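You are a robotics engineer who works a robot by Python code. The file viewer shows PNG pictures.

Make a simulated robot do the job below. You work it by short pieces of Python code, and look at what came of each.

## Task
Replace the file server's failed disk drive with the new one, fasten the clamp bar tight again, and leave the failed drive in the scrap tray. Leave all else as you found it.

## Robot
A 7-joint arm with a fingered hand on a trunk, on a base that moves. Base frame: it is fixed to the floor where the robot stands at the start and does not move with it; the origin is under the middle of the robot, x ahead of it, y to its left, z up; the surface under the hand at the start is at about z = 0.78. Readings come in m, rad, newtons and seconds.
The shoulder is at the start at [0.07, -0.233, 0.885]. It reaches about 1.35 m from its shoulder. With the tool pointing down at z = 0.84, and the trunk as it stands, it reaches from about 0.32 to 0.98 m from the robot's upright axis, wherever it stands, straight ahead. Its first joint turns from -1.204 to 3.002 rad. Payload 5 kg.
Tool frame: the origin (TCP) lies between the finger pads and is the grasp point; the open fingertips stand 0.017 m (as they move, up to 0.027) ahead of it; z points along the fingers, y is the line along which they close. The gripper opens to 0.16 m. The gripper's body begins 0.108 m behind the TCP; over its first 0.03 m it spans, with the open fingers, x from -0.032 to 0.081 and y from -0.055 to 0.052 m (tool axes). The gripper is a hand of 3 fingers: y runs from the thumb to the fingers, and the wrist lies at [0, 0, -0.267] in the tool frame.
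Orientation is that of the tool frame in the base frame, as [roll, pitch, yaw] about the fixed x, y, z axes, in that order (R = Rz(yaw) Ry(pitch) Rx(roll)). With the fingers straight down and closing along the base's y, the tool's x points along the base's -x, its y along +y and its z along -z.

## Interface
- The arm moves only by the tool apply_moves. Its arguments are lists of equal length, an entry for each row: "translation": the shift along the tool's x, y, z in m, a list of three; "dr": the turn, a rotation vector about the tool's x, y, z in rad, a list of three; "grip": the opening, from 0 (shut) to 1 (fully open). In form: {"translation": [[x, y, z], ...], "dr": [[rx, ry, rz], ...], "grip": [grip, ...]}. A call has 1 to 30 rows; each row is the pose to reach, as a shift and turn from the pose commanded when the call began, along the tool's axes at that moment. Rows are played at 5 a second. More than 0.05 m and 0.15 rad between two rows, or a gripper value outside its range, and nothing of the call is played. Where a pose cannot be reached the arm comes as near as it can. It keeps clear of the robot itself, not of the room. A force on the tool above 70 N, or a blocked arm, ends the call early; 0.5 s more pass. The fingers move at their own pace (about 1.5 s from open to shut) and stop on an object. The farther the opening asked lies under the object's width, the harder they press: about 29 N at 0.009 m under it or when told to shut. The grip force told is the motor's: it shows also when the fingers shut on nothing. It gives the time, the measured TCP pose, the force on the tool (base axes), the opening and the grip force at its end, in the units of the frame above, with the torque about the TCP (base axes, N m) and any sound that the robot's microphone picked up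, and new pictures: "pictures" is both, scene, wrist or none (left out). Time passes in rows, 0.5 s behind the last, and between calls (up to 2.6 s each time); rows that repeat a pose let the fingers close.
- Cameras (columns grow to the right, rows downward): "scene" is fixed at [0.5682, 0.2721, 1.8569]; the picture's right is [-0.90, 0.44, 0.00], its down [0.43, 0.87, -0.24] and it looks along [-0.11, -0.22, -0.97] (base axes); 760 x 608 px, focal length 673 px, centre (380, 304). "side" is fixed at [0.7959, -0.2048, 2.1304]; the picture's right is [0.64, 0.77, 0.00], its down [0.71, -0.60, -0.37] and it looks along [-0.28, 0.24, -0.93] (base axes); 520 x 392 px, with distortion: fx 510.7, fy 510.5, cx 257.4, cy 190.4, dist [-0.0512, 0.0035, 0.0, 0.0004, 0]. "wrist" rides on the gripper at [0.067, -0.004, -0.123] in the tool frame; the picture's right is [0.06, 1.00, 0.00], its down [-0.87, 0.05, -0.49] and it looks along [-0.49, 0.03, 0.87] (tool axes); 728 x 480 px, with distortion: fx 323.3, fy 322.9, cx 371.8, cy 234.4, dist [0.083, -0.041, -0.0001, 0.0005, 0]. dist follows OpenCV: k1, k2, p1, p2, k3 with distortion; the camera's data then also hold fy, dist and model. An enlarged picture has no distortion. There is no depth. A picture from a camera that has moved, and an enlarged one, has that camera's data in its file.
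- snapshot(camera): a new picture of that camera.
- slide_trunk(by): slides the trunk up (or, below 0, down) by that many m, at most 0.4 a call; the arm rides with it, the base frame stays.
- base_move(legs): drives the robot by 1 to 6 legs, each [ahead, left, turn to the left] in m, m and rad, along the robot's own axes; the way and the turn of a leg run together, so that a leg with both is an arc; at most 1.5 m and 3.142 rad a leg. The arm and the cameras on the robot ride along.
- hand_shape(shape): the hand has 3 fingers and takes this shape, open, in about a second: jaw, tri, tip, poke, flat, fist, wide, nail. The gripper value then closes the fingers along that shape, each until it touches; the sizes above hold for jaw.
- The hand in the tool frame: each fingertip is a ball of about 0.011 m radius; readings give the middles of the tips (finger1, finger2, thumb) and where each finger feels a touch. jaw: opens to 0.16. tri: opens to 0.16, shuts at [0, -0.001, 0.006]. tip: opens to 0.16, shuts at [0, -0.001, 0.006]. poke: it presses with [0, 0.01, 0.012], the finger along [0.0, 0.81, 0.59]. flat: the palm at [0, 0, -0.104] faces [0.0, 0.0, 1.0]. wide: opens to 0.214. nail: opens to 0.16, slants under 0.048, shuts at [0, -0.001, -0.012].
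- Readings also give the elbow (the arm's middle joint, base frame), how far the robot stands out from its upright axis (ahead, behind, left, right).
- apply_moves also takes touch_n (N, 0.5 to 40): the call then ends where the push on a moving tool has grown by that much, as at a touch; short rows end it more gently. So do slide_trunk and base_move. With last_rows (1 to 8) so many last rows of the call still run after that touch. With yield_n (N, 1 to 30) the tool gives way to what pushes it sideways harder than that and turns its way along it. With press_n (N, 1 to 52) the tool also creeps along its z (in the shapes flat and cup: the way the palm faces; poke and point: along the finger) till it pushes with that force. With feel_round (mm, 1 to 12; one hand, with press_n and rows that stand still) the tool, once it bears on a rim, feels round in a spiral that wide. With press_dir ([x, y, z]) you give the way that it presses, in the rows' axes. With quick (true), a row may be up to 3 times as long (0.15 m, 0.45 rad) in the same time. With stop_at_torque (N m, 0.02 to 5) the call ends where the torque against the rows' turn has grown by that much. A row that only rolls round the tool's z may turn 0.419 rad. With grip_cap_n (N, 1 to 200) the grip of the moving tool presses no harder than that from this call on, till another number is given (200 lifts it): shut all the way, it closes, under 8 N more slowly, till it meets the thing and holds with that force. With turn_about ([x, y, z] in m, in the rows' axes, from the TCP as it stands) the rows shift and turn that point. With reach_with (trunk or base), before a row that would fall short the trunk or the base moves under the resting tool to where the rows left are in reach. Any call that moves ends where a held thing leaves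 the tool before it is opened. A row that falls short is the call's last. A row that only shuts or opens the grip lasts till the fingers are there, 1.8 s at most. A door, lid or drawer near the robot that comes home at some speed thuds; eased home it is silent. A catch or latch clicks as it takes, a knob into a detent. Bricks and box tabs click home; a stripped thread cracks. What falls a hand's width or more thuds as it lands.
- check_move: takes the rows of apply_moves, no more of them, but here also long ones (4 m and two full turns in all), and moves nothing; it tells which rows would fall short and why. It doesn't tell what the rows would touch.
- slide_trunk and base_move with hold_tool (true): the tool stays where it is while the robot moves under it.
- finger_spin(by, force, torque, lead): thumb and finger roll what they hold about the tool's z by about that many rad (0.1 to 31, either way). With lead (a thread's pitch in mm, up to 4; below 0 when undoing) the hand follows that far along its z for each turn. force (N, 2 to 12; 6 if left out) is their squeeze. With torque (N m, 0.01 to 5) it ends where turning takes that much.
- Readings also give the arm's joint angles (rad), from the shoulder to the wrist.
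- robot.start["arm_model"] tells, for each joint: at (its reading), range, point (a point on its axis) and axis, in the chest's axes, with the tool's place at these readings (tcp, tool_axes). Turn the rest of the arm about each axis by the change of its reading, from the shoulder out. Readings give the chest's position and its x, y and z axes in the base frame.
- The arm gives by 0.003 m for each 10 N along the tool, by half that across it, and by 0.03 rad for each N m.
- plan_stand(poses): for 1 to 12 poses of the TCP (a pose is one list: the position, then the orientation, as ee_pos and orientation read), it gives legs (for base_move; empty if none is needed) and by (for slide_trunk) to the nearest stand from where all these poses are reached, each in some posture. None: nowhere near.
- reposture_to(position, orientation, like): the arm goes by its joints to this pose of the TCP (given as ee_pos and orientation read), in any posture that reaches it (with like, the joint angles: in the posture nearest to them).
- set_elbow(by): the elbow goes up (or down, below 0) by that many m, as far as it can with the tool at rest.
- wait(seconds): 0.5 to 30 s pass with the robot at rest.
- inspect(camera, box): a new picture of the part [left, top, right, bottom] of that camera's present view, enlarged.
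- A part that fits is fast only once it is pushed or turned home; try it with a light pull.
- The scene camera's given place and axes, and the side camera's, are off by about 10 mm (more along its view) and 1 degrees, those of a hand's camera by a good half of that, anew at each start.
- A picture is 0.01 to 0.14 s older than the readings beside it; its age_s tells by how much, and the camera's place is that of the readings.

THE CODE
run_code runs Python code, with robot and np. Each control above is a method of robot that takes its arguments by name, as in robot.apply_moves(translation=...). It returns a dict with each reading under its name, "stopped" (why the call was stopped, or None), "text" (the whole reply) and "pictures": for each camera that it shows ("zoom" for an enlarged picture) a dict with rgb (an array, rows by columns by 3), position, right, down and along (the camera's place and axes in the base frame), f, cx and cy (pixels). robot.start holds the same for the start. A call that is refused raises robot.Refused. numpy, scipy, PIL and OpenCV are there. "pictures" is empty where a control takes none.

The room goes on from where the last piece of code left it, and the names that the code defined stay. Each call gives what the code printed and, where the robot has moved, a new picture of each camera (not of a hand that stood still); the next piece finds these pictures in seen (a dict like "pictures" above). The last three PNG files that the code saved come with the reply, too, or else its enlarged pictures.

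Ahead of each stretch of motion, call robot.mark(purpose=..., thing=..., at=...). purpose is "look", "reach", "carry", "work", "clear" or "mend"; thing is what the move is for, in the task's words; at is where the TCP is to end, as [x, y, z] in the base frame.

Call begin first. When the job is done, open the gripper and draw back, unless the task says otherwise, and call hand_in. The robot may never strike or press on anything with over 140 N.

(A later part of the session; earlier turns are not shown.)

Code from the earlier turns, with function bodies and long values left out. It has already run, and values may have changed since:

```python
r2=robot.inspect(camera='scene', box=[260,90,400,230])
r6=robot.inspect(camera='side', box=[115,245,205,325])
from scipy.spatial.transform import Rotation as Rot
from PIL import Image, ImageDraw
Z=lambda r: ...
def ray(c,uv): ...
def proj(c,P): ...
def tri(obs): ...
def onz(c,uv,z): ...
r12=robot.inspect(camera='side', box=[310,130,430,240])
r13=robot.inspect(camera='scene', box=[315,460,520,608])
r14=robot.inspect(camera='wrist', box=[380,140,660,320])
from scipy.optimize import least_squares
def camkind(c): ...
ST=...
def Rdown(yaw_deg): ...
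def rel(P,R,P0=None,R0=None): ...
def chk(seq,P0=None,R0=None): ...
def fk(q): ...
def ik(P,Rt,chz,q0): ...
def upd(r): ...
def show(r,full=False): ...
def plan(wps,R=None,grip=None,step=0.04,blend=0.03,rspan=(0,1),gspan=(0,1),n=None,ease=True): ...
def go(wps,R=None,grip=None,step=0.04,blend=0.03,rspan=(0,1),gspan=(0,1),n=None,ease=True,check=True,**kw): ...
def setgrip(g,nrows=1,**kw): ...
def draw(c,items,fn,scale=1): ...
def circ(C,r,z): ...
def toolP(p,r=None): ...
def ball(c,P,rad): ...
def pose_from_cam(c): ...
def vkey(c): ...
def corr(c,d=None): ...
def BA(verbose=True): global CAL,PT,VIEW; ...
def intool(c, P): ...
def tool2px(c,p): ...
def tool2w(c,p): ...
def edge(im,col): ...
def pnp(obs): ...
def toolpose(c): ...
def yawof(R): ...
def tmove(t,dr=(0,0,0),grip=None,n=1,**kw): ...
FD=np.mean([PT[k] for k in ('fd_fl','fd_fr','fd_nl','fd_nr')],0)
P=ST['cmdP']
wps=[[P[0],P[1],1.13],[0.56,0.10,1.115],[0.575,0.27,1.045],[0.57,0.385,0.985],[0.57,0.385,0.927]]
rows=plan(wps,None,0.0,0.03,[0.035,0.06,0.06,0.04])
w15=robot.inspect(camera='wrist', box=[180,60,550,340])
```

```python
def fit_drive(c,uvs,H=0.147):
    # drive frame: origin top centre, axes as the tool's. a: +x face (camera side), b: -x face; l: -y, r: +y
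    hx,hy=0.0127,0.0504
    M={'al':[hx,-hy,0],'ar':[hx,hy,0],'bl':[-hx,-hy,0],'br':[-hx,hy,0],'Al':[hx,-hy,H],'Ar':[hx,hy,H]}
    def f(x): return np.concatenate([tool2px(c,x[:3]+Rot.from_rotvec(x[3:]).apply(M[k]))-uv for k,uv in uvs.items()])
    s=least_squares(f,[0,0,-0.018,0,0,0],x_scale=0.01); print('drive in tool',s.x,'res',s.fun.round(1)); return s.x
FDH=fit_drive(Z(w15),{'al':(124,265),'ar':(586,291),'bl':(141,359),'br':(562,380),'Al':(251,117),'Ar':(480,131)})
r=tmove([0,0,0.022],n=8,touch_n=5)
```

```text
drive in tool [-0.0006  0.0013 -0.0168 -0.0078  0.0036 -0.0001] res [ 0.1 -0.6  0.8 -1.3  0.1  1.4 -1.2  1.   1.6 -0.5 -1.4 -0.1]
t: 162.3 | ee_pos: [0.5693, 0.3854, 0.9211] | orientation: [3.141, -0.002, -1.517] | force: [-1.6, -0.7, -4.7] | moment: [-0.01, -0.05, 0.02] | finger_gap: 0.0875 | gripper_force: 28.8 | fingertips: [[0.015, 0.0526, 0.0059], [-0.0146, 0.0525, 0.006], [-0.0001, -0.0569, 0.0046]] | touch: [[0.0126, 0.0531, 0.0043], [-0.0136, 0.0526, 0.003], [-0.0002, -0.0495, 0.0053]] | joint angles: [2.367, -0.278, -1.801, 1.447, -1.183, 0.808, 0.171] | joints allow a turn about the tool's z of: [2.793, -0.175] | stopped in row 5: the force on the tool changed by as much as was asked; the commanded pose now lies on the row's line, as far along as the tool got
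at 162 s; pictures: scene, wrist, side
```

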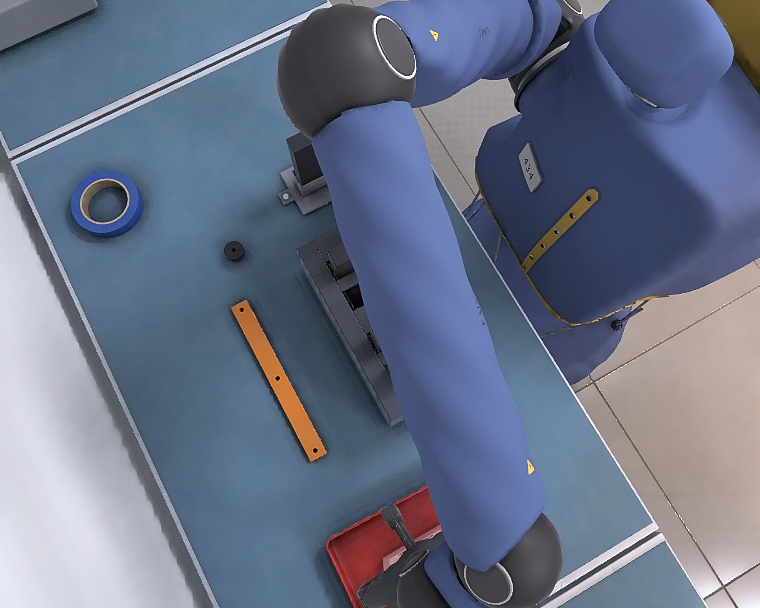

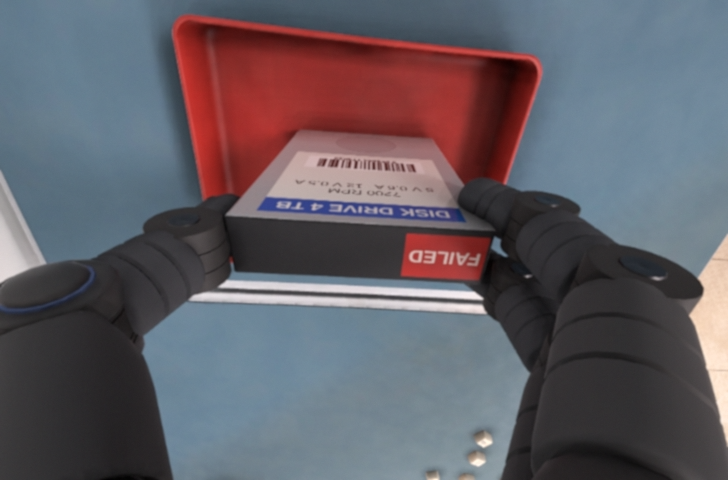

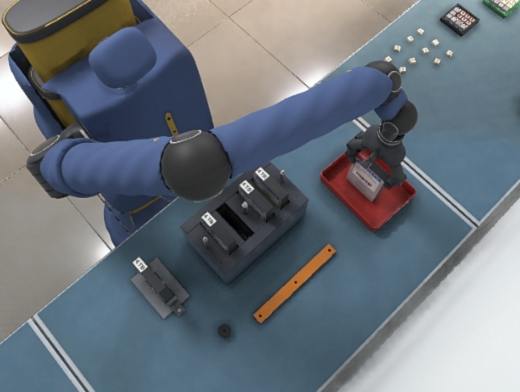

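```python
s14=robot.inspect(camera='side', box=[335,150,410,215])
w16=robot.inspect(camera='wrist', box=[270,90,460,200])
w17=robot.inspect(camera='wrist', box=[160,0,560,230])
```

```text
at 162 s; pictures: 141_zoom.png, 142_zoom.png, 143_zoom.png
```

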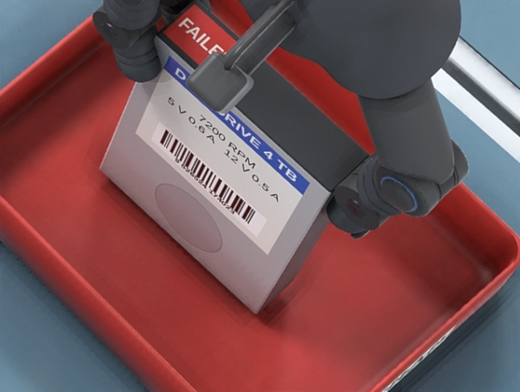

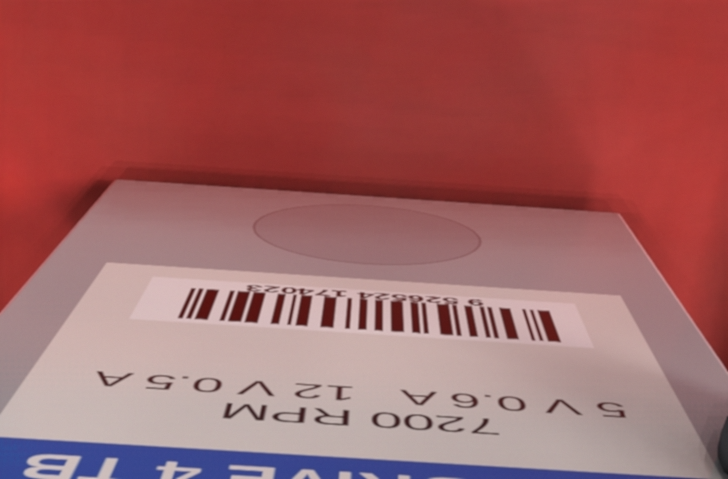

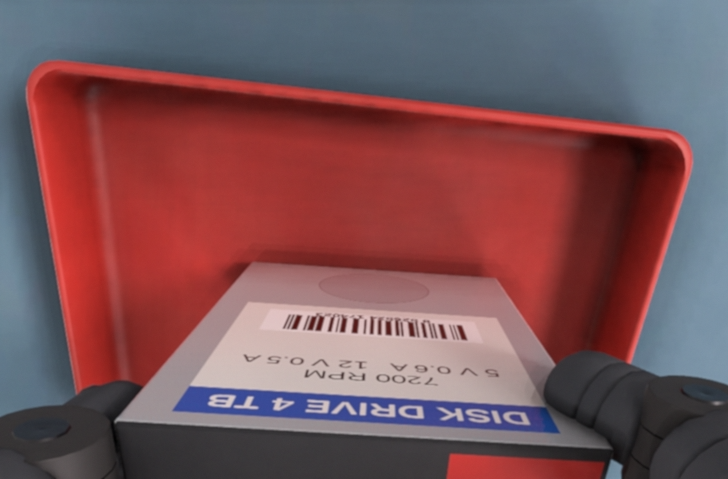

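```python
cs=corr(Z(s14)); cw=corr(Z(w17))
obs=[(Z(w17),(35,76),'tray_fl'),(Z(w17),(684,138),'tray_nl')]
print([proj(cw,PT[o[2]]) for o in obs])
cw16=corr(Z(w16))
print(tri([(cs,(100,171)),(cw16,(621,214))]),tri([(cs,(257,313)),(cw16,(115,180))]))
o,R=toolpose(Z(w16)); print(o,R.apply([0,0,1]))
x=fit_drive(Z(w17),{'al':(114,422),'ar':(611,449),'Al':(252,262),'Ar':(497,278)})
print(o+R.apply(FDH[:3]+Rot.from_rotvec(FDH[3:]).apply([0.0127,-0.0504,0.147])),o+R.apply(FDH[:3]+Rot.from_rotvec(FDH[3:]).apply([0.0127,0.0504,0.147])))
# floor corner (far, -y) highlight
print(tri([(cw,(93,90)),(corr(Z(r14)),(58,378)),(corr(Z(r13)),(68,366))]))
for z in (0.784,0.791): print(z,onz(cw,(100,84),z),onz(cw,(636,150),z),onz(cw,(350,112),z))
print(ST['last']['text'])
```

```text
[array([38.7191, 67.7355]), array([686.3072, 144.2462])]
(array([0.5183, 0.369 , 0.792 ]), array([0.0008, 0.0008])) (array([0.6184, 0.3743, 0.7936]), array([0.0006, 0.0006]))
[0.5697 0.3846 0.9206] [-0.0001 -0.0028 -1.    ]
drive in tool [-0.0008  0.0011 -0.0169 -0.0093  0.0039 -0.0007] res [-0.2 -0.1  0.2  0.2  1.   0.2 -1.  -0.4]
[0.6183 0.3743 0.7901] [0.5176 0.3687 0.7909]
(array([0.6752, 0.3214, 0.7931]), array([0.0011, 0.0004, 0.0007]))
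0.784 [0.676  0.3182 0.784 ] [0.472 0.316 0.784] [0.5837 0.3163 0.784 ]
0.791 [0.6733 0.3182 0.791 ] [0.4747 0.316  0.791 ] [0.5834 0.3163 0.791 ]
t: 162.3
ee_pos: [0.5693, 0.3854, 0.9211]
orientation: [3.141, -0.002, -1.517]
force: [-1.6, -0.7, -4.7]
moment: [-0.01, -0.05, 0.02]
finger_gap: 0.0875
gripper_force: 28.8
shape: tip
fingertips: [[0.015, 0.0526, 0.0059], [-0.0146, 0.0525, 0.006], [-0.0001, -0.0569, 0.0046]]
touch: [[0.0126, 0.0531, 0.0043], [-0.0136, 0.0526, 0.003], [-0.0002, -0.0495, 0.0053]]
joint angles: [2.367, -0.278, -1.801, 1.447, -1.183, 0.808, 0.171]
elbow: [0.4445, -0.0448, 1.3389]
joints allow a turn about the tool's z of: [2.793, -0.175]
trunk travel left (down, up): [-0.356, 0.584]
robot x, y, heading: [-0.0006, 0.0006, -0.006]
stands out: [0.664, 0.28, 0.434, 0.318]
chest position: [0.0033, 0.0004, 0.9659]
chest axes: [[1.0, 0.0, -0.004], [0.0, 1.0, -0.0004], [0.004, 0.0004, 1.0]]
stopped in row 5: the force on the tool changed by as much as was asked; the commanded pose now lies on the row's line, as far along as the tool got
at 162 s; pictures: none, as the robot has not moved
```

```python
c2=corr(Z(r2)); c6=corr(Z(r6))
for a,b in [((163,359),(279,358)),((268,540),(405,248)),((576,383),(246,63)),((154,451),(352,346)),((182,498),(383,315))]:
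    print(tri([(c2,a),(c6,b)]))
print('sleeve top',tri([(c2,(217,351)),(c6,(290,291))]),tri([(c2,(257,418)),(c6,(337,248))]))
s15=robot.inspect(camera='side', box=[205,185,270,250])
s16=robot.inspect(camera='side', box=[345,175,395,215])
s17=robot.inspect(camera='scene', box=[315,480,440,608])
```

```text
(array([ 0.5035, -0.2629,  0.7871]), array([0.0002, 0.0002]))
(array([ 0.4981, -0.1766,  0.7827]), array([0.0009, 0.0009]))
(array([ 0.3609, -0.1827,  0.7856]), array([0.0004, 0.0004]))
(array([ 0.5226, -0.2295,  0.785 ]), array([0.0004, 0.0004]))
(array([ 0.5204, -0.2069,  0.7845]), array([0., 0.]))
sleeve top (array([ 0.4871, -0.2369,  0.8268]), array([0.0011, 0.0011])) (array([ 0.4848, -0.2048,  0.8273]), array([0.0012, 0.0012]))
at 162 s; pictures: 144_zoom.png, 145_zoom.png, 146_zoom.png
```

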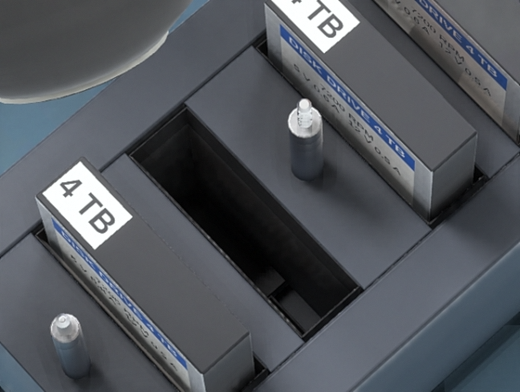

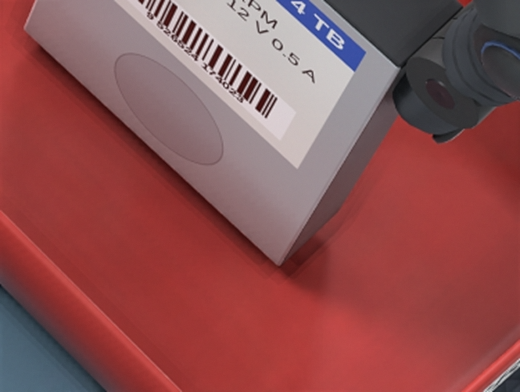

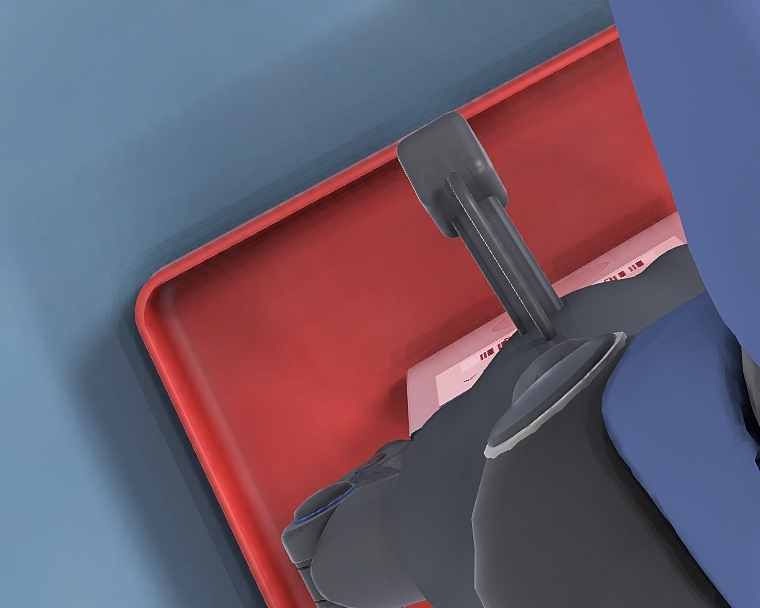

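```python
from scipy.ndimage import gaussian_filter, map_coordinates
def projN(c,P):
    p=P-np.array(c['position']); w=p@c['along']; return c['cx']+c['f']*(p@c['right'])/w, c['cy']+c['f']*(p@c['down'])/w
def ortho(c,z,xr,yr,res=0.0005,ch=None):
    X,Y=np.meshgrid(np.arange(*xr,res),np.arange(*yr,res),indexing='ij'); P=np.stack([X,Y,np.full_like(X,z)],-1)
    u,v=projN(corr(c),P); im=c['rgb'].astype(float)
    return np.stack([map_coordinates(im[...,k],[v,u],order=1) for k in range(3)],-1)
def hp(a): 
    g=np.log(a.sum(-1)+1); return gaussian_filter(g,2)-gaussian_filter(g,14)
xr,yr=(0.50,0.65),(0.335,0.44)
for z in np.arange(0.776,0.800,0.002):
    A=[hp(ortho(Z(k),z,xr,yr))[20:-20,20:-20] for k in (r13,r12,r14)]
    print(round(z,3),[round(np.corrcoef(A[i].ravel(),A[j].ravel())[0,1],3) for i,j in ((0,1),(0,2),(1,2))])
ims=[]
for z in (0.785,0.791):
    row=[]
    for k in (r13,r12,r14):
        a=hp(ortho(Z(k),z,(0.46,0.69),(0.30,0.49),0.0007)); row.append(np.clip(128+a*4000,0,255))
    ims.append(np.hstack(row))
Image.fromarray(np.vstack(ims).astype(np.uint8)).save('a.png')
a=Z(r2)['rgb'][330:500,200:520].astype(float); Image.fromarray(np.clip((a/255)**0.6*255,0,255).astype(np.uint8)).resize((1280,680),Image.LANCZOS).save('b.png')
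s18=robot.inspect(camera='side', box=[220,205,255,240]); a=Z(s18)['rgb'].astype(float); Image.fromarray(np.clip((a/255)**0.45*330,0,255).astype(np.uint8)).resize((1040,784),Image.LANCZOS).save('c.png')
```

```text
0.776 [np.float64(0.621), np.float64(0.666), np.float64(0.405)]
0.778 [np.float64(0.701), np.float64(0.754), np.float64(0.519)]
0.78 [np.float64(0.761), np.float64(0.824), np.float64(0.644)]
0.782 [np.float64(0.808), np.float64(0.873), np.float64(0.763)]
0.784 [np.float64(0.817), np.float64(0.863), np.float64(0.842)]
0.786 [np.float64(0.795), np.float64(0.801), np.float64(0.848)]
0.788 [np.float64(0.749), np.float64(0.711), np.float64(0.785)]
0.79 [np.float64(0.663), np.float64(0.595), np.float64(0.684)]
0.792 [np.float64(0.592), np.float64(0.504), np.float64(0.574)]
0.794 [np.float64(0.497), np.float64(0.414), np.float64(0.474)]
0.796 [np.float64(0.43), np.float64(0.362), np.float64(0.393)]
0.798 [np.float64(0.372), np.float64(0.326), np.float64(0.34)]
0.8 [np.float64(0.332), np.float64(0.309), np.float64(0.317)]
at 162 s; pictures: a.png, b.png, c.png
```

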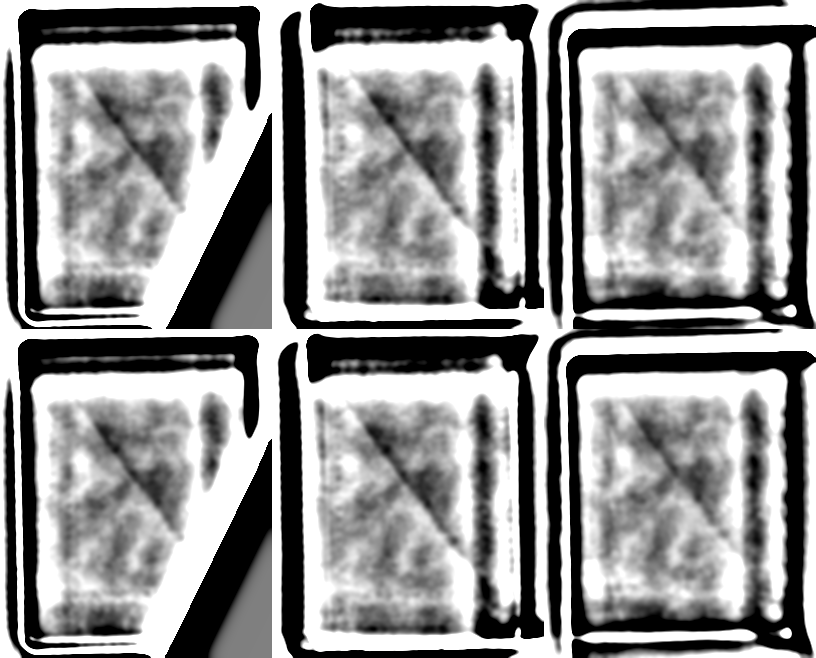

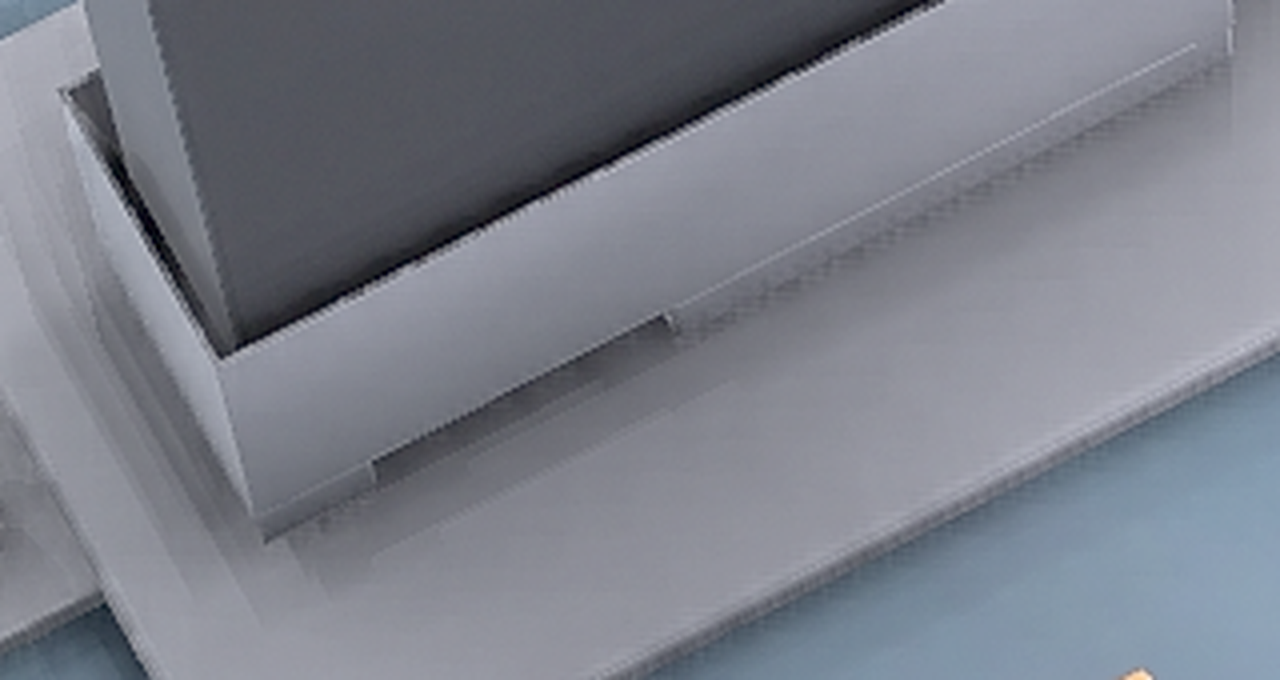

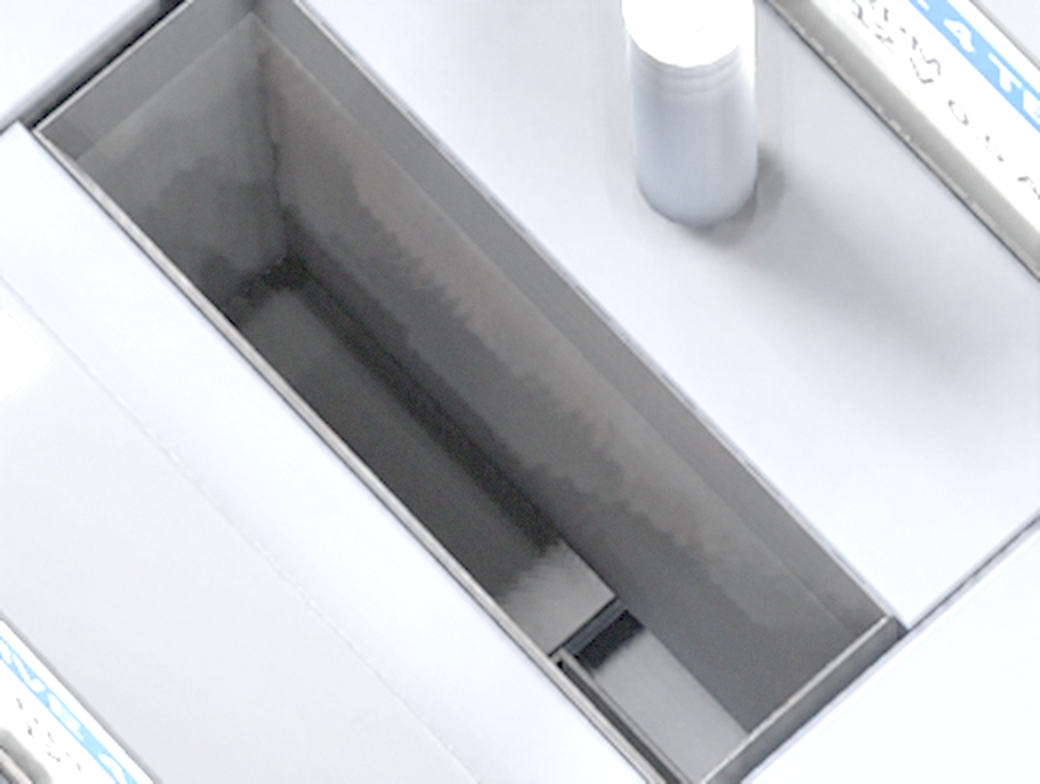

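```python
# hub positions of the fingers in the tool frame
for nm,a,b in (('thumb hub',(Z(w15),(55,272)),None),('f1 hub',(Z(w15),(670,238)),None)):
    for x in ((0.012,0.015) if nm[0]=='t' else (0.027,0.030)):
        print(nm,x,least_squares(lambda p:tool2px(a[0],[x,p[0],p[1]])-a[1],[0,0]).x)
wf0=seen['wrist']
print('thumb cap',intool(Z(w16),tri([(corr(Z(s16)),(438,95)),(corr(wf0),(186,221))])[0]), 'thumb mid cap',intool(Z(w16),tri([(corr(Z(s14)),(398,190)),(corr(wf0),(47,288))])[0]))
print('f1 cap',intool(Z(w16),tri([(corr(Z(s14)),(114,36)),(corr(wf0),(548,201))])[0]))
TY=0.9
def lay_pose(alpha,beta,sgn,Xb,Yc=0.396,L=0.124,lift=0.0):
    # alpha: drive's lean, beta: hand's lean; sgn -1: top falls toward the robot
    a=np.radians(alpha); Rz=Rot.from_euler('z',np.radians(TY))
    u=np.array([sgn*np.sin(a),0,np.cos(a)])
    low=max(0.0127*np.sin(a),0.007*np.cos(a)+0.004*np.sin(a))
    B=np.array([Xb,Yc,0.784+low+lift]); G=B+Rz.apply(u*L)
    R=Rz*Rot.from_euler('y',sgn*np.radians(beta))*Rdown(0)
    return G-R.apply([0,0.0012,0.006]),R
for sgn,Xb in ((-1,0.645),(1,0.505)):
  for b in (20,30,40,50):
    print(sgn,b,end=' ')
    chk([lay_pose(b,b,sgn,Xb,lift=0.008),lay_pose(55,b*0.8,sgn,Xb),lay_pose(80,b*0.4,sgn,Xb)])
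```

```text
thumb hub 0.012 [-0.0614 -0.0212]
thumb hub 0.015 [-0.0581 -0.0267]
f1 hub 0.027 [ 0.0636 -0.0213]
f1 hub 0.03 [ 0.0591 -0.0288]
thumb cap [ 0.0122 -0.0604 -0.0213] thumb mid cap [ 0.014  -0.0716 -0.0624]
f1 cap [ 0.0279  0.0635 -0.0226]
-1 20 every row is in reach
-1 30 every row is in reach
-1 40 would fall short: row 1, 2 (row 1: the arm would meet the robot's body; short by 0.003 m and 0.227 rad; another posture of the arm reaches the last pose; with reach_with the robot looks for a place from which the rows are in reach)
-1 50 would fall short: row 1, 2, 3 (row 1: the arm would meet the robot's body; short by 0.01 m and 0.401 rad; another posture of the arm reaches the last pose; with reach_with the robot looks for a place from which the rows are in reach)
1 20 would fall short: row 1, 2 (row 1: the arm would meet the robot's body; short by 0.015 m and 1.117 rad; another posture of the arm reaches the last pose; with reach_with the robot looks for a place from which the rows are in reach)
1 30 would fall short: row 1, 2, 3 (row 1: the arm would meet the robot's body; short by 0.011 m and 1.379 rad; another posture of the arm reaches the last pose; with reach_with the robot looks for a place from which the rows are in reach)
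1 40 would fall short: row 1, 2, 3 (row 1: the arm would meet the robot's body; short by 0.027 m and 1.501 rad; another posture of the arm reaches the last pose; with reach_with the robot looks for a place from which the rows are in reach)
1 50 would fall short: row 1, 2, 3 (row 1: the arm would meet the robot's body; short by 0.047 m and 1.606 rad; another posture of the arm reaches the last pose; with reach_with the robot looks for a place from which the rows are in reach)
at 162 s; pictures: scene, wrist, side
```

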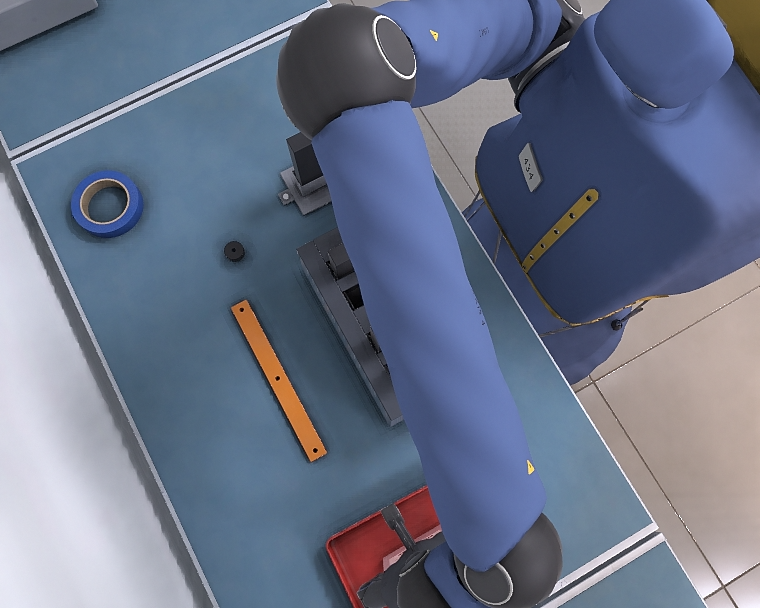

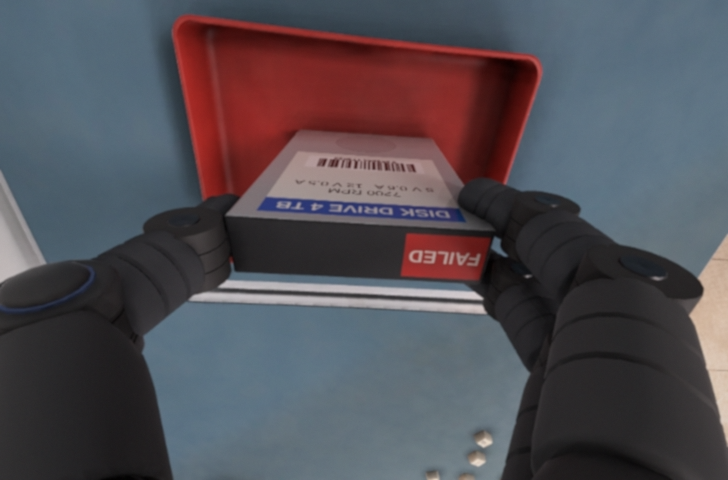

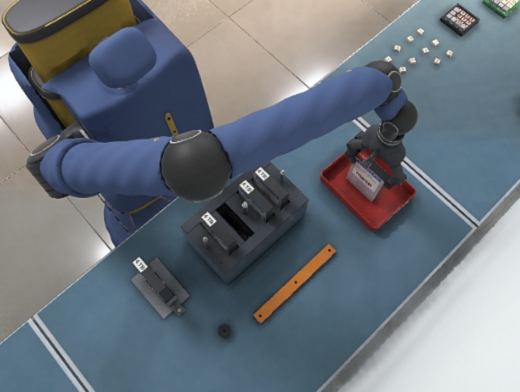

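```python
c12=corr(Z(r12)); c13=corr(Z(r13))
print('rim -y',onz(c13,(280,232),0.821),onz(c12,(180,252),0.821),' rim +y',onz(c13,(620,558),0.821),onz(c12,(325,127),0.821))
print('rim near',onz(c13,(618,300),0.821),onz(c12,(158,93),0.821),' rim far',onz(c13,(95,500),0.821),onz(c12,(350,288),0.821))
def run_poses(poses,grips,**kw):
    T=[];D=[]
    for P,R in poses:
        t,d=rel(P,R);T.append(t);D.append(d)
    if np.isscalar(grips): grips=[grips]*len(T)
    rows=dict(translation=T,dr=D,grip=[float(g) for g in grips])
    c=robot.check_move(**rows)
    if 'every row' not in c['text']: print('NOT RUN',c['text']); raise RuntimeError('reach')
    r=upd(robot.apply_moves(**rows,**kw)); ST['grip']=rows['grip'][-1]; show(r); return r
B0=ST['cmdP']+ST['cmdR'].apply([0,0.0012,0.130]); print(B0)
Pe,Re=lay_pose(30,30,-1,0.645,Yc=0.3955,lift=0.006); B1=Pe+Re.apply([0,0.0012,0.130]); print(Pe,B1)
poses=[]; n=17
v=np.ones(n); v[0]=0.35;v[1]=0.7; v[-1]=0.35; v[-2]=0.7
for i,u in enumerate(np.cumsum(v)/v.sum()):
    R=Rot.from_euler('z',np.radians(93+(TY-93)*u))*Rot.from_euler('y',-np.radians(30*u))*Rdown(0)
    B=B0+(B1-B0)*u; B[2]=B0[2]+(B1[2]-B0[2])*u+0.008*min(1,(i+1)/1.5)*(1-u)
    poses.append((B-R.apply([0,0.0012,0.130]),R))
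robot.mark(purpose='carry',thing='failed drive',at=[0.52,0.394,0.812])
r=run_poses(poses,0.0)
assert r['stopped'] is None
w18=robot.inspect(camera='wrist', box=[160,0,560,340])
s19=robot.inspect(camera='side', box=[310,130,430,240])
```

```text
rim -y [0.576 0.312 0.821] [0.5769 0.3139 0.821 ]  rim +y [0.5118 0.477  0.821 ] [0.5736 0.4767 0.821 ]
rim near [0.4678 0.3934 0.821 ] [0.4666 0.3947 0.821 ]  rim far [0.684  0.3695 0.821 ] [0.6821 0.3942 0.821 ]
[0.568  0.3851 0.7911]
[0.58   0.3933 0.9106] [0.645  0.3955 0.7981]
t: 166.1 | ee_pos: [0.5795, 0.3916, 0.9092] | orientation: [3.136, 0.519, -3.129] | force: [-0.6, 1.7, -5.8] | moment: [-0.02, 0.16, 0.01] | finger_gap: 0.0875 | gripper_force: 29.3 | fingertips: [[0.015, 0.0526, 0.0059], [-0.0146, 0.0525, 0.006], [-0.0001, -0.0569, 0.0046]] | touch: [[0.0131, 0.0517, 0.0041], [-0.0127, 0.0512, 0.0041], [0.0007, -0.0484, 0.0044]] | joint angles: [2.309, -0.309, -1.627, 1.646, -1.422, 0.192, 1.957] | joints allow a turn about the tool's z of: [1.047, 0.0]
at 166 s; pictures: scene, wrist, side, 159_zoom.png, 160_zoom.png
```

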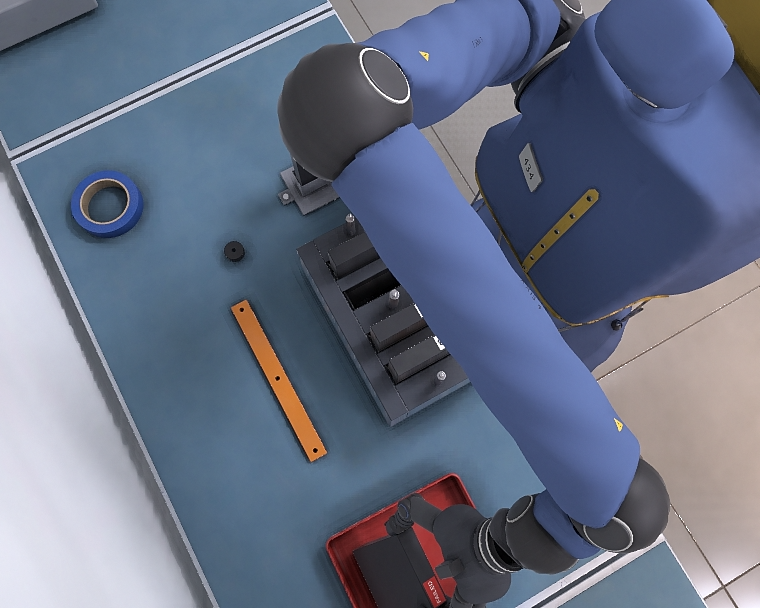

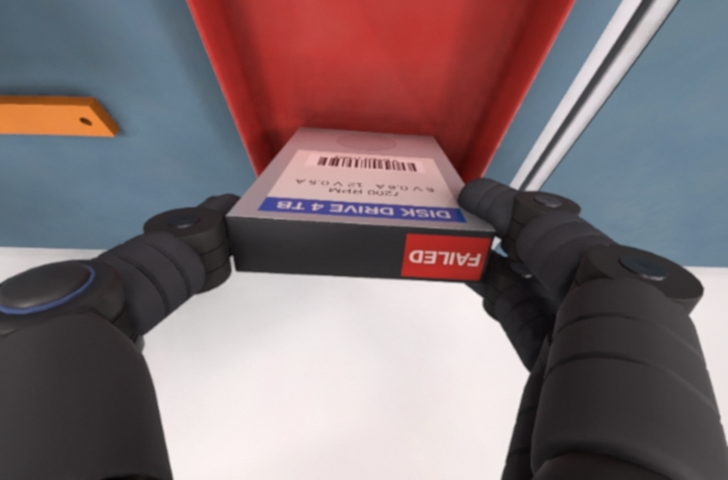

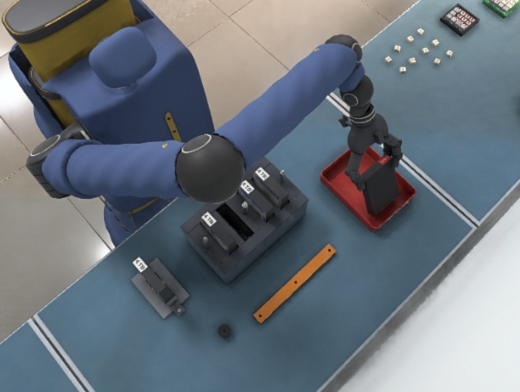

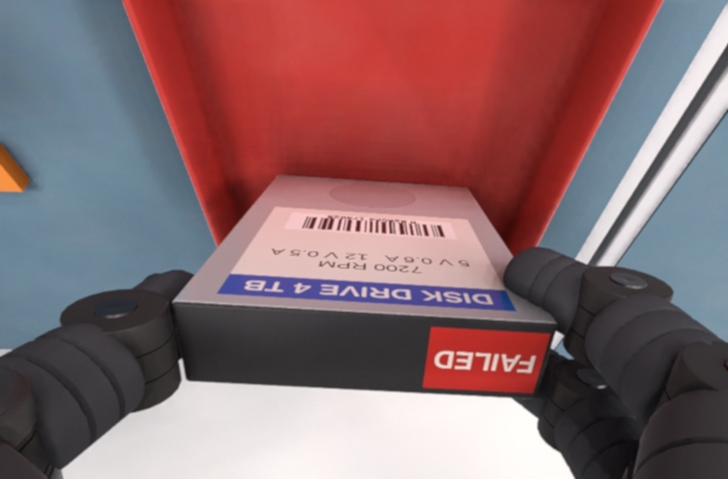

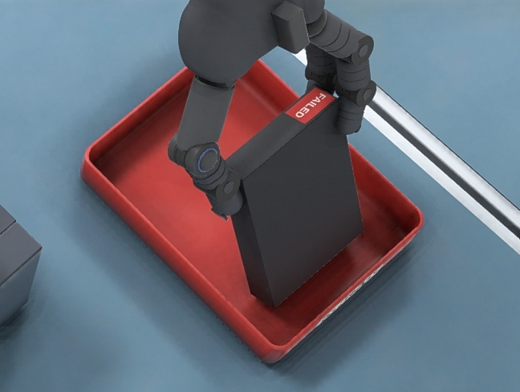

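```python
P=ST['cmdP']
r=go([P+[0,0.002,-0.010]],grip=0.0,step=0.0025,ease=False,touch_n=2.5)
r=setgrip(0.094/0.16,nrows=2)
w19=robot.inspect(camera='wrist', box=[160,0,560,340])
s20=robot.inspect(camera='side', box=[310,130,430,240])
```

```text
t: 167.5 | ee_pos: [0.5796, 0.3926, 0.9052] | orientation: [-3.14, 0.521, -3.127] | force: [-0.9, -0.1, -4.5] | moment: [-0.03, 0.11, -0.04] | finger_gap: 0.0874 | gripper_force: 29.1 | fingertips: [[0.0149, 0.055, 0.006], [-0.0146, 0.054, 0.0057], [-0.0001, -0.0569, 0.0046]] | touch: [[0.0135, 0.0522, 0.0038], [-0.0127, 0.0519, 0.0036], [-0.0004, -0.0489, 0.0044]] | joint angles: [2.302, -0.318, -1.628, 1.644, -1.428, 0.183, 1.957] | joints allow a turn about the tool's z of: [1.047, 0.0] | stopped in row 5: the force on the tool changed by as much as was asked; the commanded pose now lies on the row's line, as far along as the tool got
t: 168.8 | ee_pos: [0.5791, 0.3926, 0.9032] | orientation: [-3.135, 0.524, -3.125] | force: [-0.3, -1.5, -2.4] | mean force: [-0.65, -0.94, -2.44] | moment: [-0.26, 0.05, -0.11] | finger_gap: 0.093 | gripper_force: 0.0 | fingertips: [[0.0147, 0.0569, 0.0061], [-0.0145, 0.0573, 0.0056], [-0.0002, -0.0589, 0.0048]] | touch: [[0.0128, 0.0536, 0.0024], [-0.0124, 0.0539, 0.0014], -] | joint angles: [2.304, -0.319, -1.63, 1.642, -1.431, 0.183, 1.957] | joints allow a turn about the tool's z of: [1.047, 0.0]
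at 169 s; pictures: scene, wrist, side, 165_zoom.png, 166_zoom.png
```

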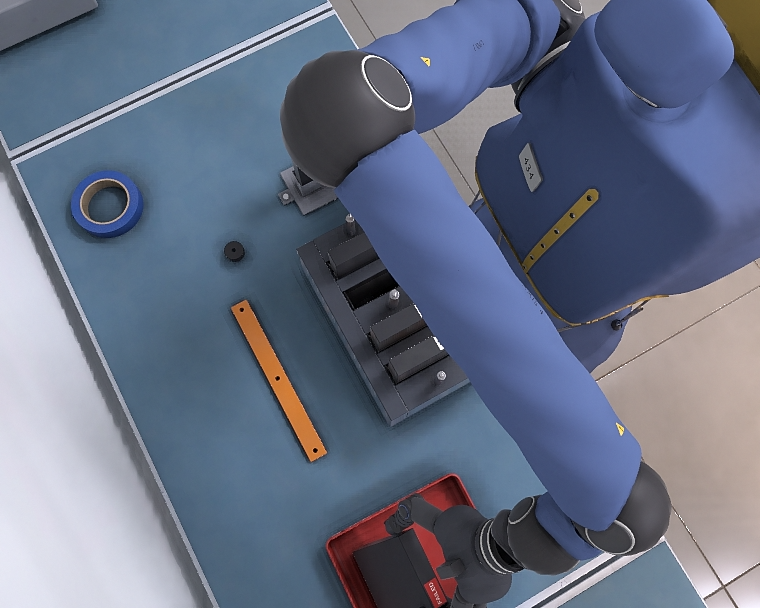

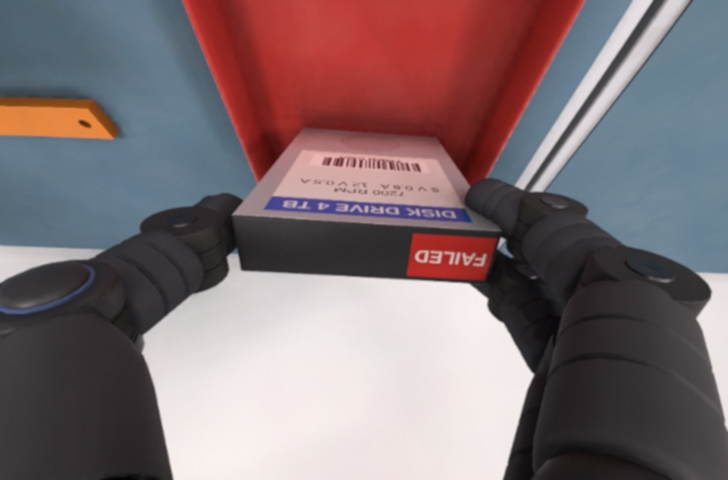

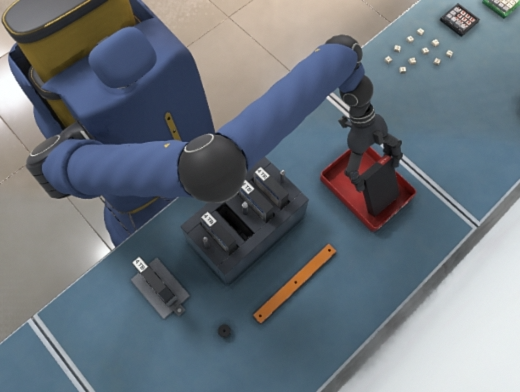

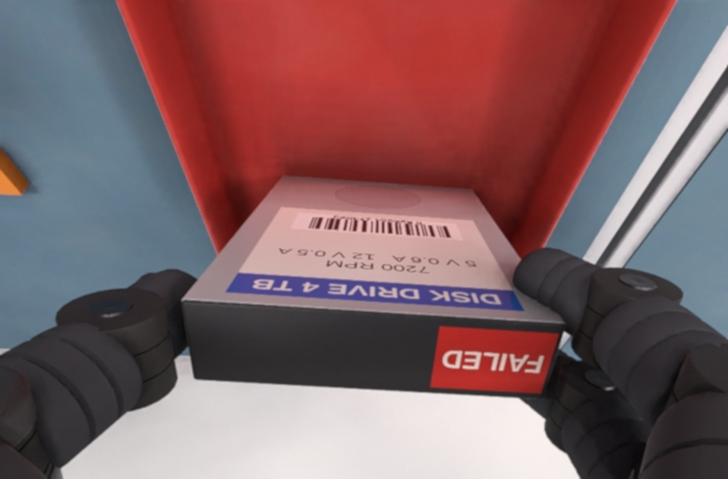

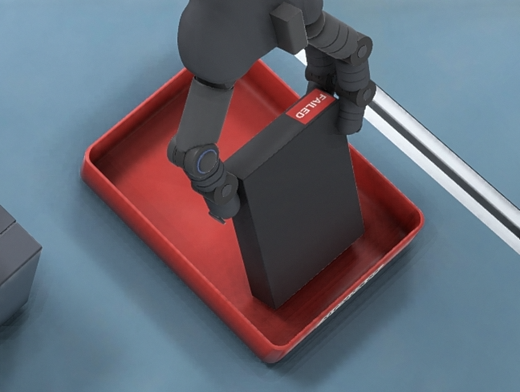

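```python
r=setgrip(0.0,grip_cap_n=12)
G0=ST['cmdP']+ST['cmdR'].apply([0,0.0012,0.006])
Pn,Rn=lay_pose(30,30,-1,0.645,Yc=0.3955); Gn=Pn+Rn.apply([0,0.0012,0.006]); OFF=G0-Gn; print('offset',OFF)
def arc(a0,a1,n):
    out=[]
    for a in np.linspace(a0,a1,n+1)[1:]:
        b=30+(8-30)*(a-30)/56
        P,R=lay_pose(a,b,-1,0.645,Yc=0.3955)
        k=(a-30)/56
        out.append((P+OFF*[1,1-k,1-k],R))
    return out
r=run_poses(arc(30,58,8),0.0,touch_n=14)
w20=robot.inspect(camera='wrist', box=[160,0,560,340])
s21=robot.inspect(camera='side', box=[310,130,430,240])
```

```text
t: 169.7 | ee_pos: [0.5796, 0.3944, 0.9045] | orientation: [-3.14, 0.527, -3.123] | force: [-0.5, 1.3, -0.6] | mean force: [-0.96, 0.3, -0.78] | moment: [-0.03, -0.01, 0.04] | finger_gap: 0.0894 | gripper_force: 0.0 | fingertips: [[0.0158, 0.0531, 0.007], [-0.0146, 0.0524, 0.0055], [0.001, -0.0598, 0.005]] | touch: [[0.0126, 0.0515, 0.0032], [-0.0133, 0.0515, 0.0019], [-0.0004, -0.0491, 0.0052]] | joint angles: [2.302, -0.318, -1.628, 1.646, -1.428, 0.18, 1.957] | joints allow a turn about the tool's z of: [1.047, 0.0]
offset [-0.0004  0.0011 -0.0001]
t: 172.5 | ee_pos: [0.5367, 0.3923, 0.8673] | orientation: [3.128, 0.337, -3.128] | force: [-2.1, -0.3, 0.4] | moment: [0.3, -0.26, 0.0] | finger_gap: 0.0905 | gripper_force: 11.8 | fingertips: [[0.0145, 0.0568, 0.0077], [-0.015, 0.0512, 0.0056], [0.0003, -0.0611, 0.0047]] | touch: [[0.0137, 0.0487, 0.0065], [-0.0112, 0.0514, 0.0136], [0.0005, -0.0519, 0.0042]] | joint angles: [2.318, -0.302, -1.676, 1.684, -1.278, 0.349, 2.009] | joints allow a turn about the tool's z of: [1.047, 0.0]
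at 173 s; pictures: scene, wrist, side, 171_zoom.png, 172_zoom.png
```

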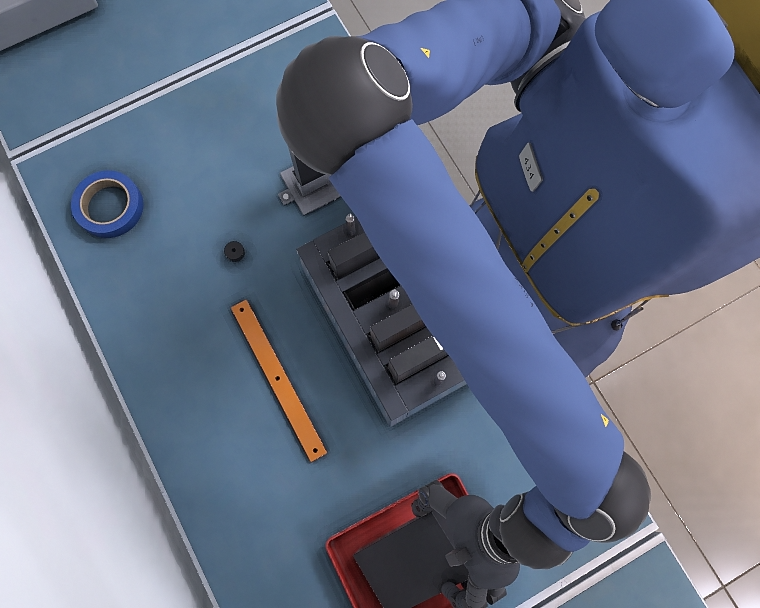

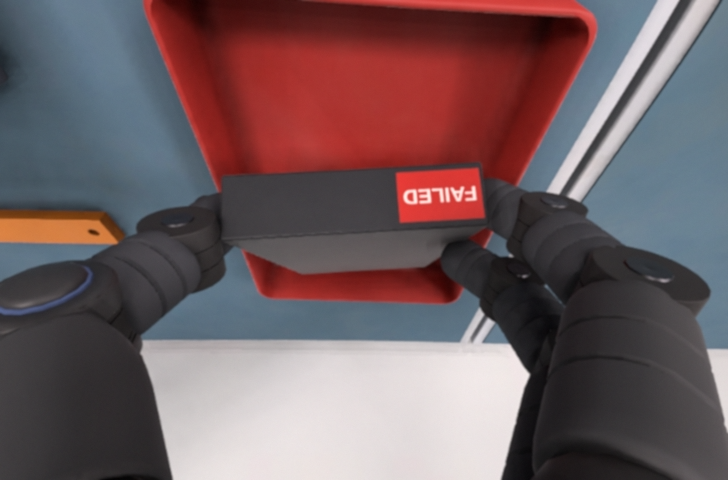

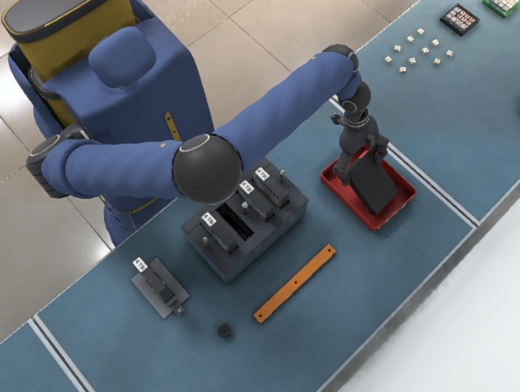

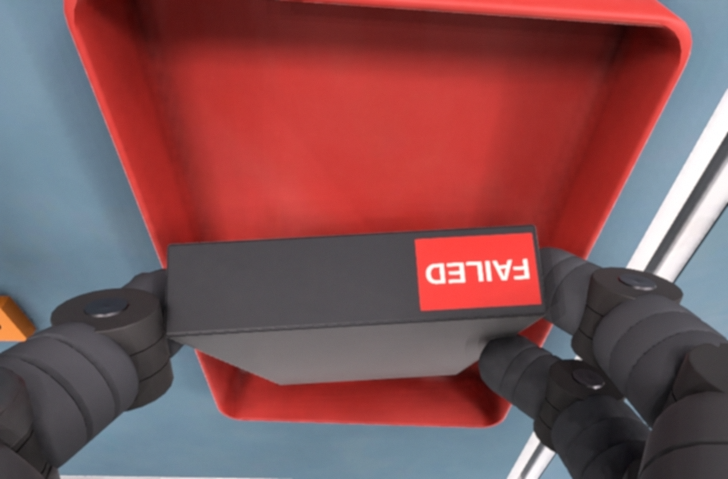

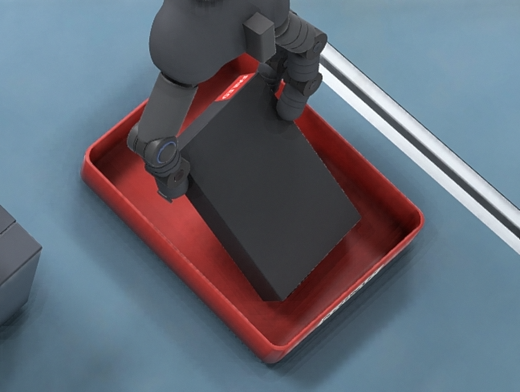

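```python
def fit_world(obs,x0):
    hx,hy,H=0.0127,0.0504,0.147
    M={'al':[hx,-hy,0],'ar':[hx,hy,0],'bl':[-hx,-hy,0],'br':[-hx,hy,0],'Al':[hx,-hy,H],'Ar':[hx,hy,H],'Bl':[-hx,-hy,H],'Br':[-hx,hy,H]}
    cs={id(c):corr(c) for c,_,_ in obs}
    def W(x,k): return x[:3]+(Rot.from_rotvec(x[3:])*x0[1]).apply(M[k])
    def f(x): return np.concatenate([proj(cs[id(c)],W(x,k))-uv for c,k,uv in obs])
    s=least_squares(f,np.r_[x0[0],0,0,0],x_scale=0.01); print('res',s.fun.round(1))
    for k in M: print(k,W(s.x,k))
    return s.x[:3],Rot.from_rotvec(s.x[3:])*x0[1]
Pd,Rd=fit_world([(Z(w20),'al',(168,245)),(Z(w20),'ar',(537,226)),(Z(w20),'bl',(167,336)),(Z(w20),'br',(545,315)),(Z(w20),'Bl',(279,384)),(Z(w20),'Br',(456,375)),
  (Z(s21),'Bl',(282,300)),(Z(s21),'Br',(361,218)),(Z(s21),'Al',(264,300))],(ST['cmdP'],Rot.from_euler('y',-1.0)*Rdown(0)))
for t in ST['last']['fingertips']: print('tip in drive frame',Rd.inv().apply(tool2w(Z(w20),t)-Pd), tool2w(Z(w20),t))
```

```text
res [ 0.6 -0.3 -1.1 -0.2 -2.  -0.   2.9  0.3  2.   0.5  1.  -0.3 -0.1  3.   0.2  0.7 -1.6  2.7]
al [0.5163 0.3366 0.862 ]
ar [0.5057 0.4367 0.857 ]
bl [0.5286 0.339  0.8841]
br [0.518  0.4391 0.8791]
Al [0.644  0.3465 0.79  ]
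Ar [0.6335 0.4466 0.785 ]
Bl [0.6563 0.3489 0.8121]
Br [0.6458 0.449  0.8071]
tip in drive frame [0.0034 0.0587 0.0183] [0.5252 0.4471 0.8558]
tip in drive frame [-0.0194  0.05    0.0359] [0.5525 0.4418 0.8674]
tip in drive frame [ 0.0021 -0.0601  0.0198] [0.5396 0.3293 0.862 ]
at 173 s; pictures: none, as the robot has not moved
```

```python
poses=[]
for k in np.linspace(0,1,9)[1:]:
    a=58+(84-58)*k; b=19.3+(29-19.3)*k
    P,R=lay_pose(a,b,-1,0.645,Yc=0.3955)
    poses.append((P+[-0.0004,0.0005+0.002*k,0],R))
print(poses[0][0],poses[-1][0])
r=run_poses(poses,0.0,touch_n=8)
w21=robot.inspect(camera='wrist', box=[160,0,560,340])
s22=robot.inspect(camera='side', box=[310,130,430,240])
```

```text
[0.5338 0.3933 0.8604] [0.5184 0.3948 0.8148]
NOT RUN would fall short: row 8 (row 8: the arm would meet the robot's body; short by 0.009 m and 0.035 rad; the last pose is in reach with the trunk moved by 0.35 m; with reach_with the robot looks for a place from which the rows are in reach)
fingertips at the last pose, as now bent (base frame): [[0.509, 0.452, 0.801], [0.535, 0.446, 0.816], [0.522, 0.334, 0.811]]
Traceback (most recent call last):
  File "code47", line 8, in <module>
    r=run_poses(poses,0.0,touch_n=8)
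  File "code43", line 12, in run_poses
    if 'every row' not in c['text']: print('NOT RUN',c['text']); raise RuntimeError('reach')
                                                                 ^^^^^^^^^^^^^^^^^^^^^^^^^^^
RuntimeError: reach
at 173 s; pictures: scene, wrist, side
```

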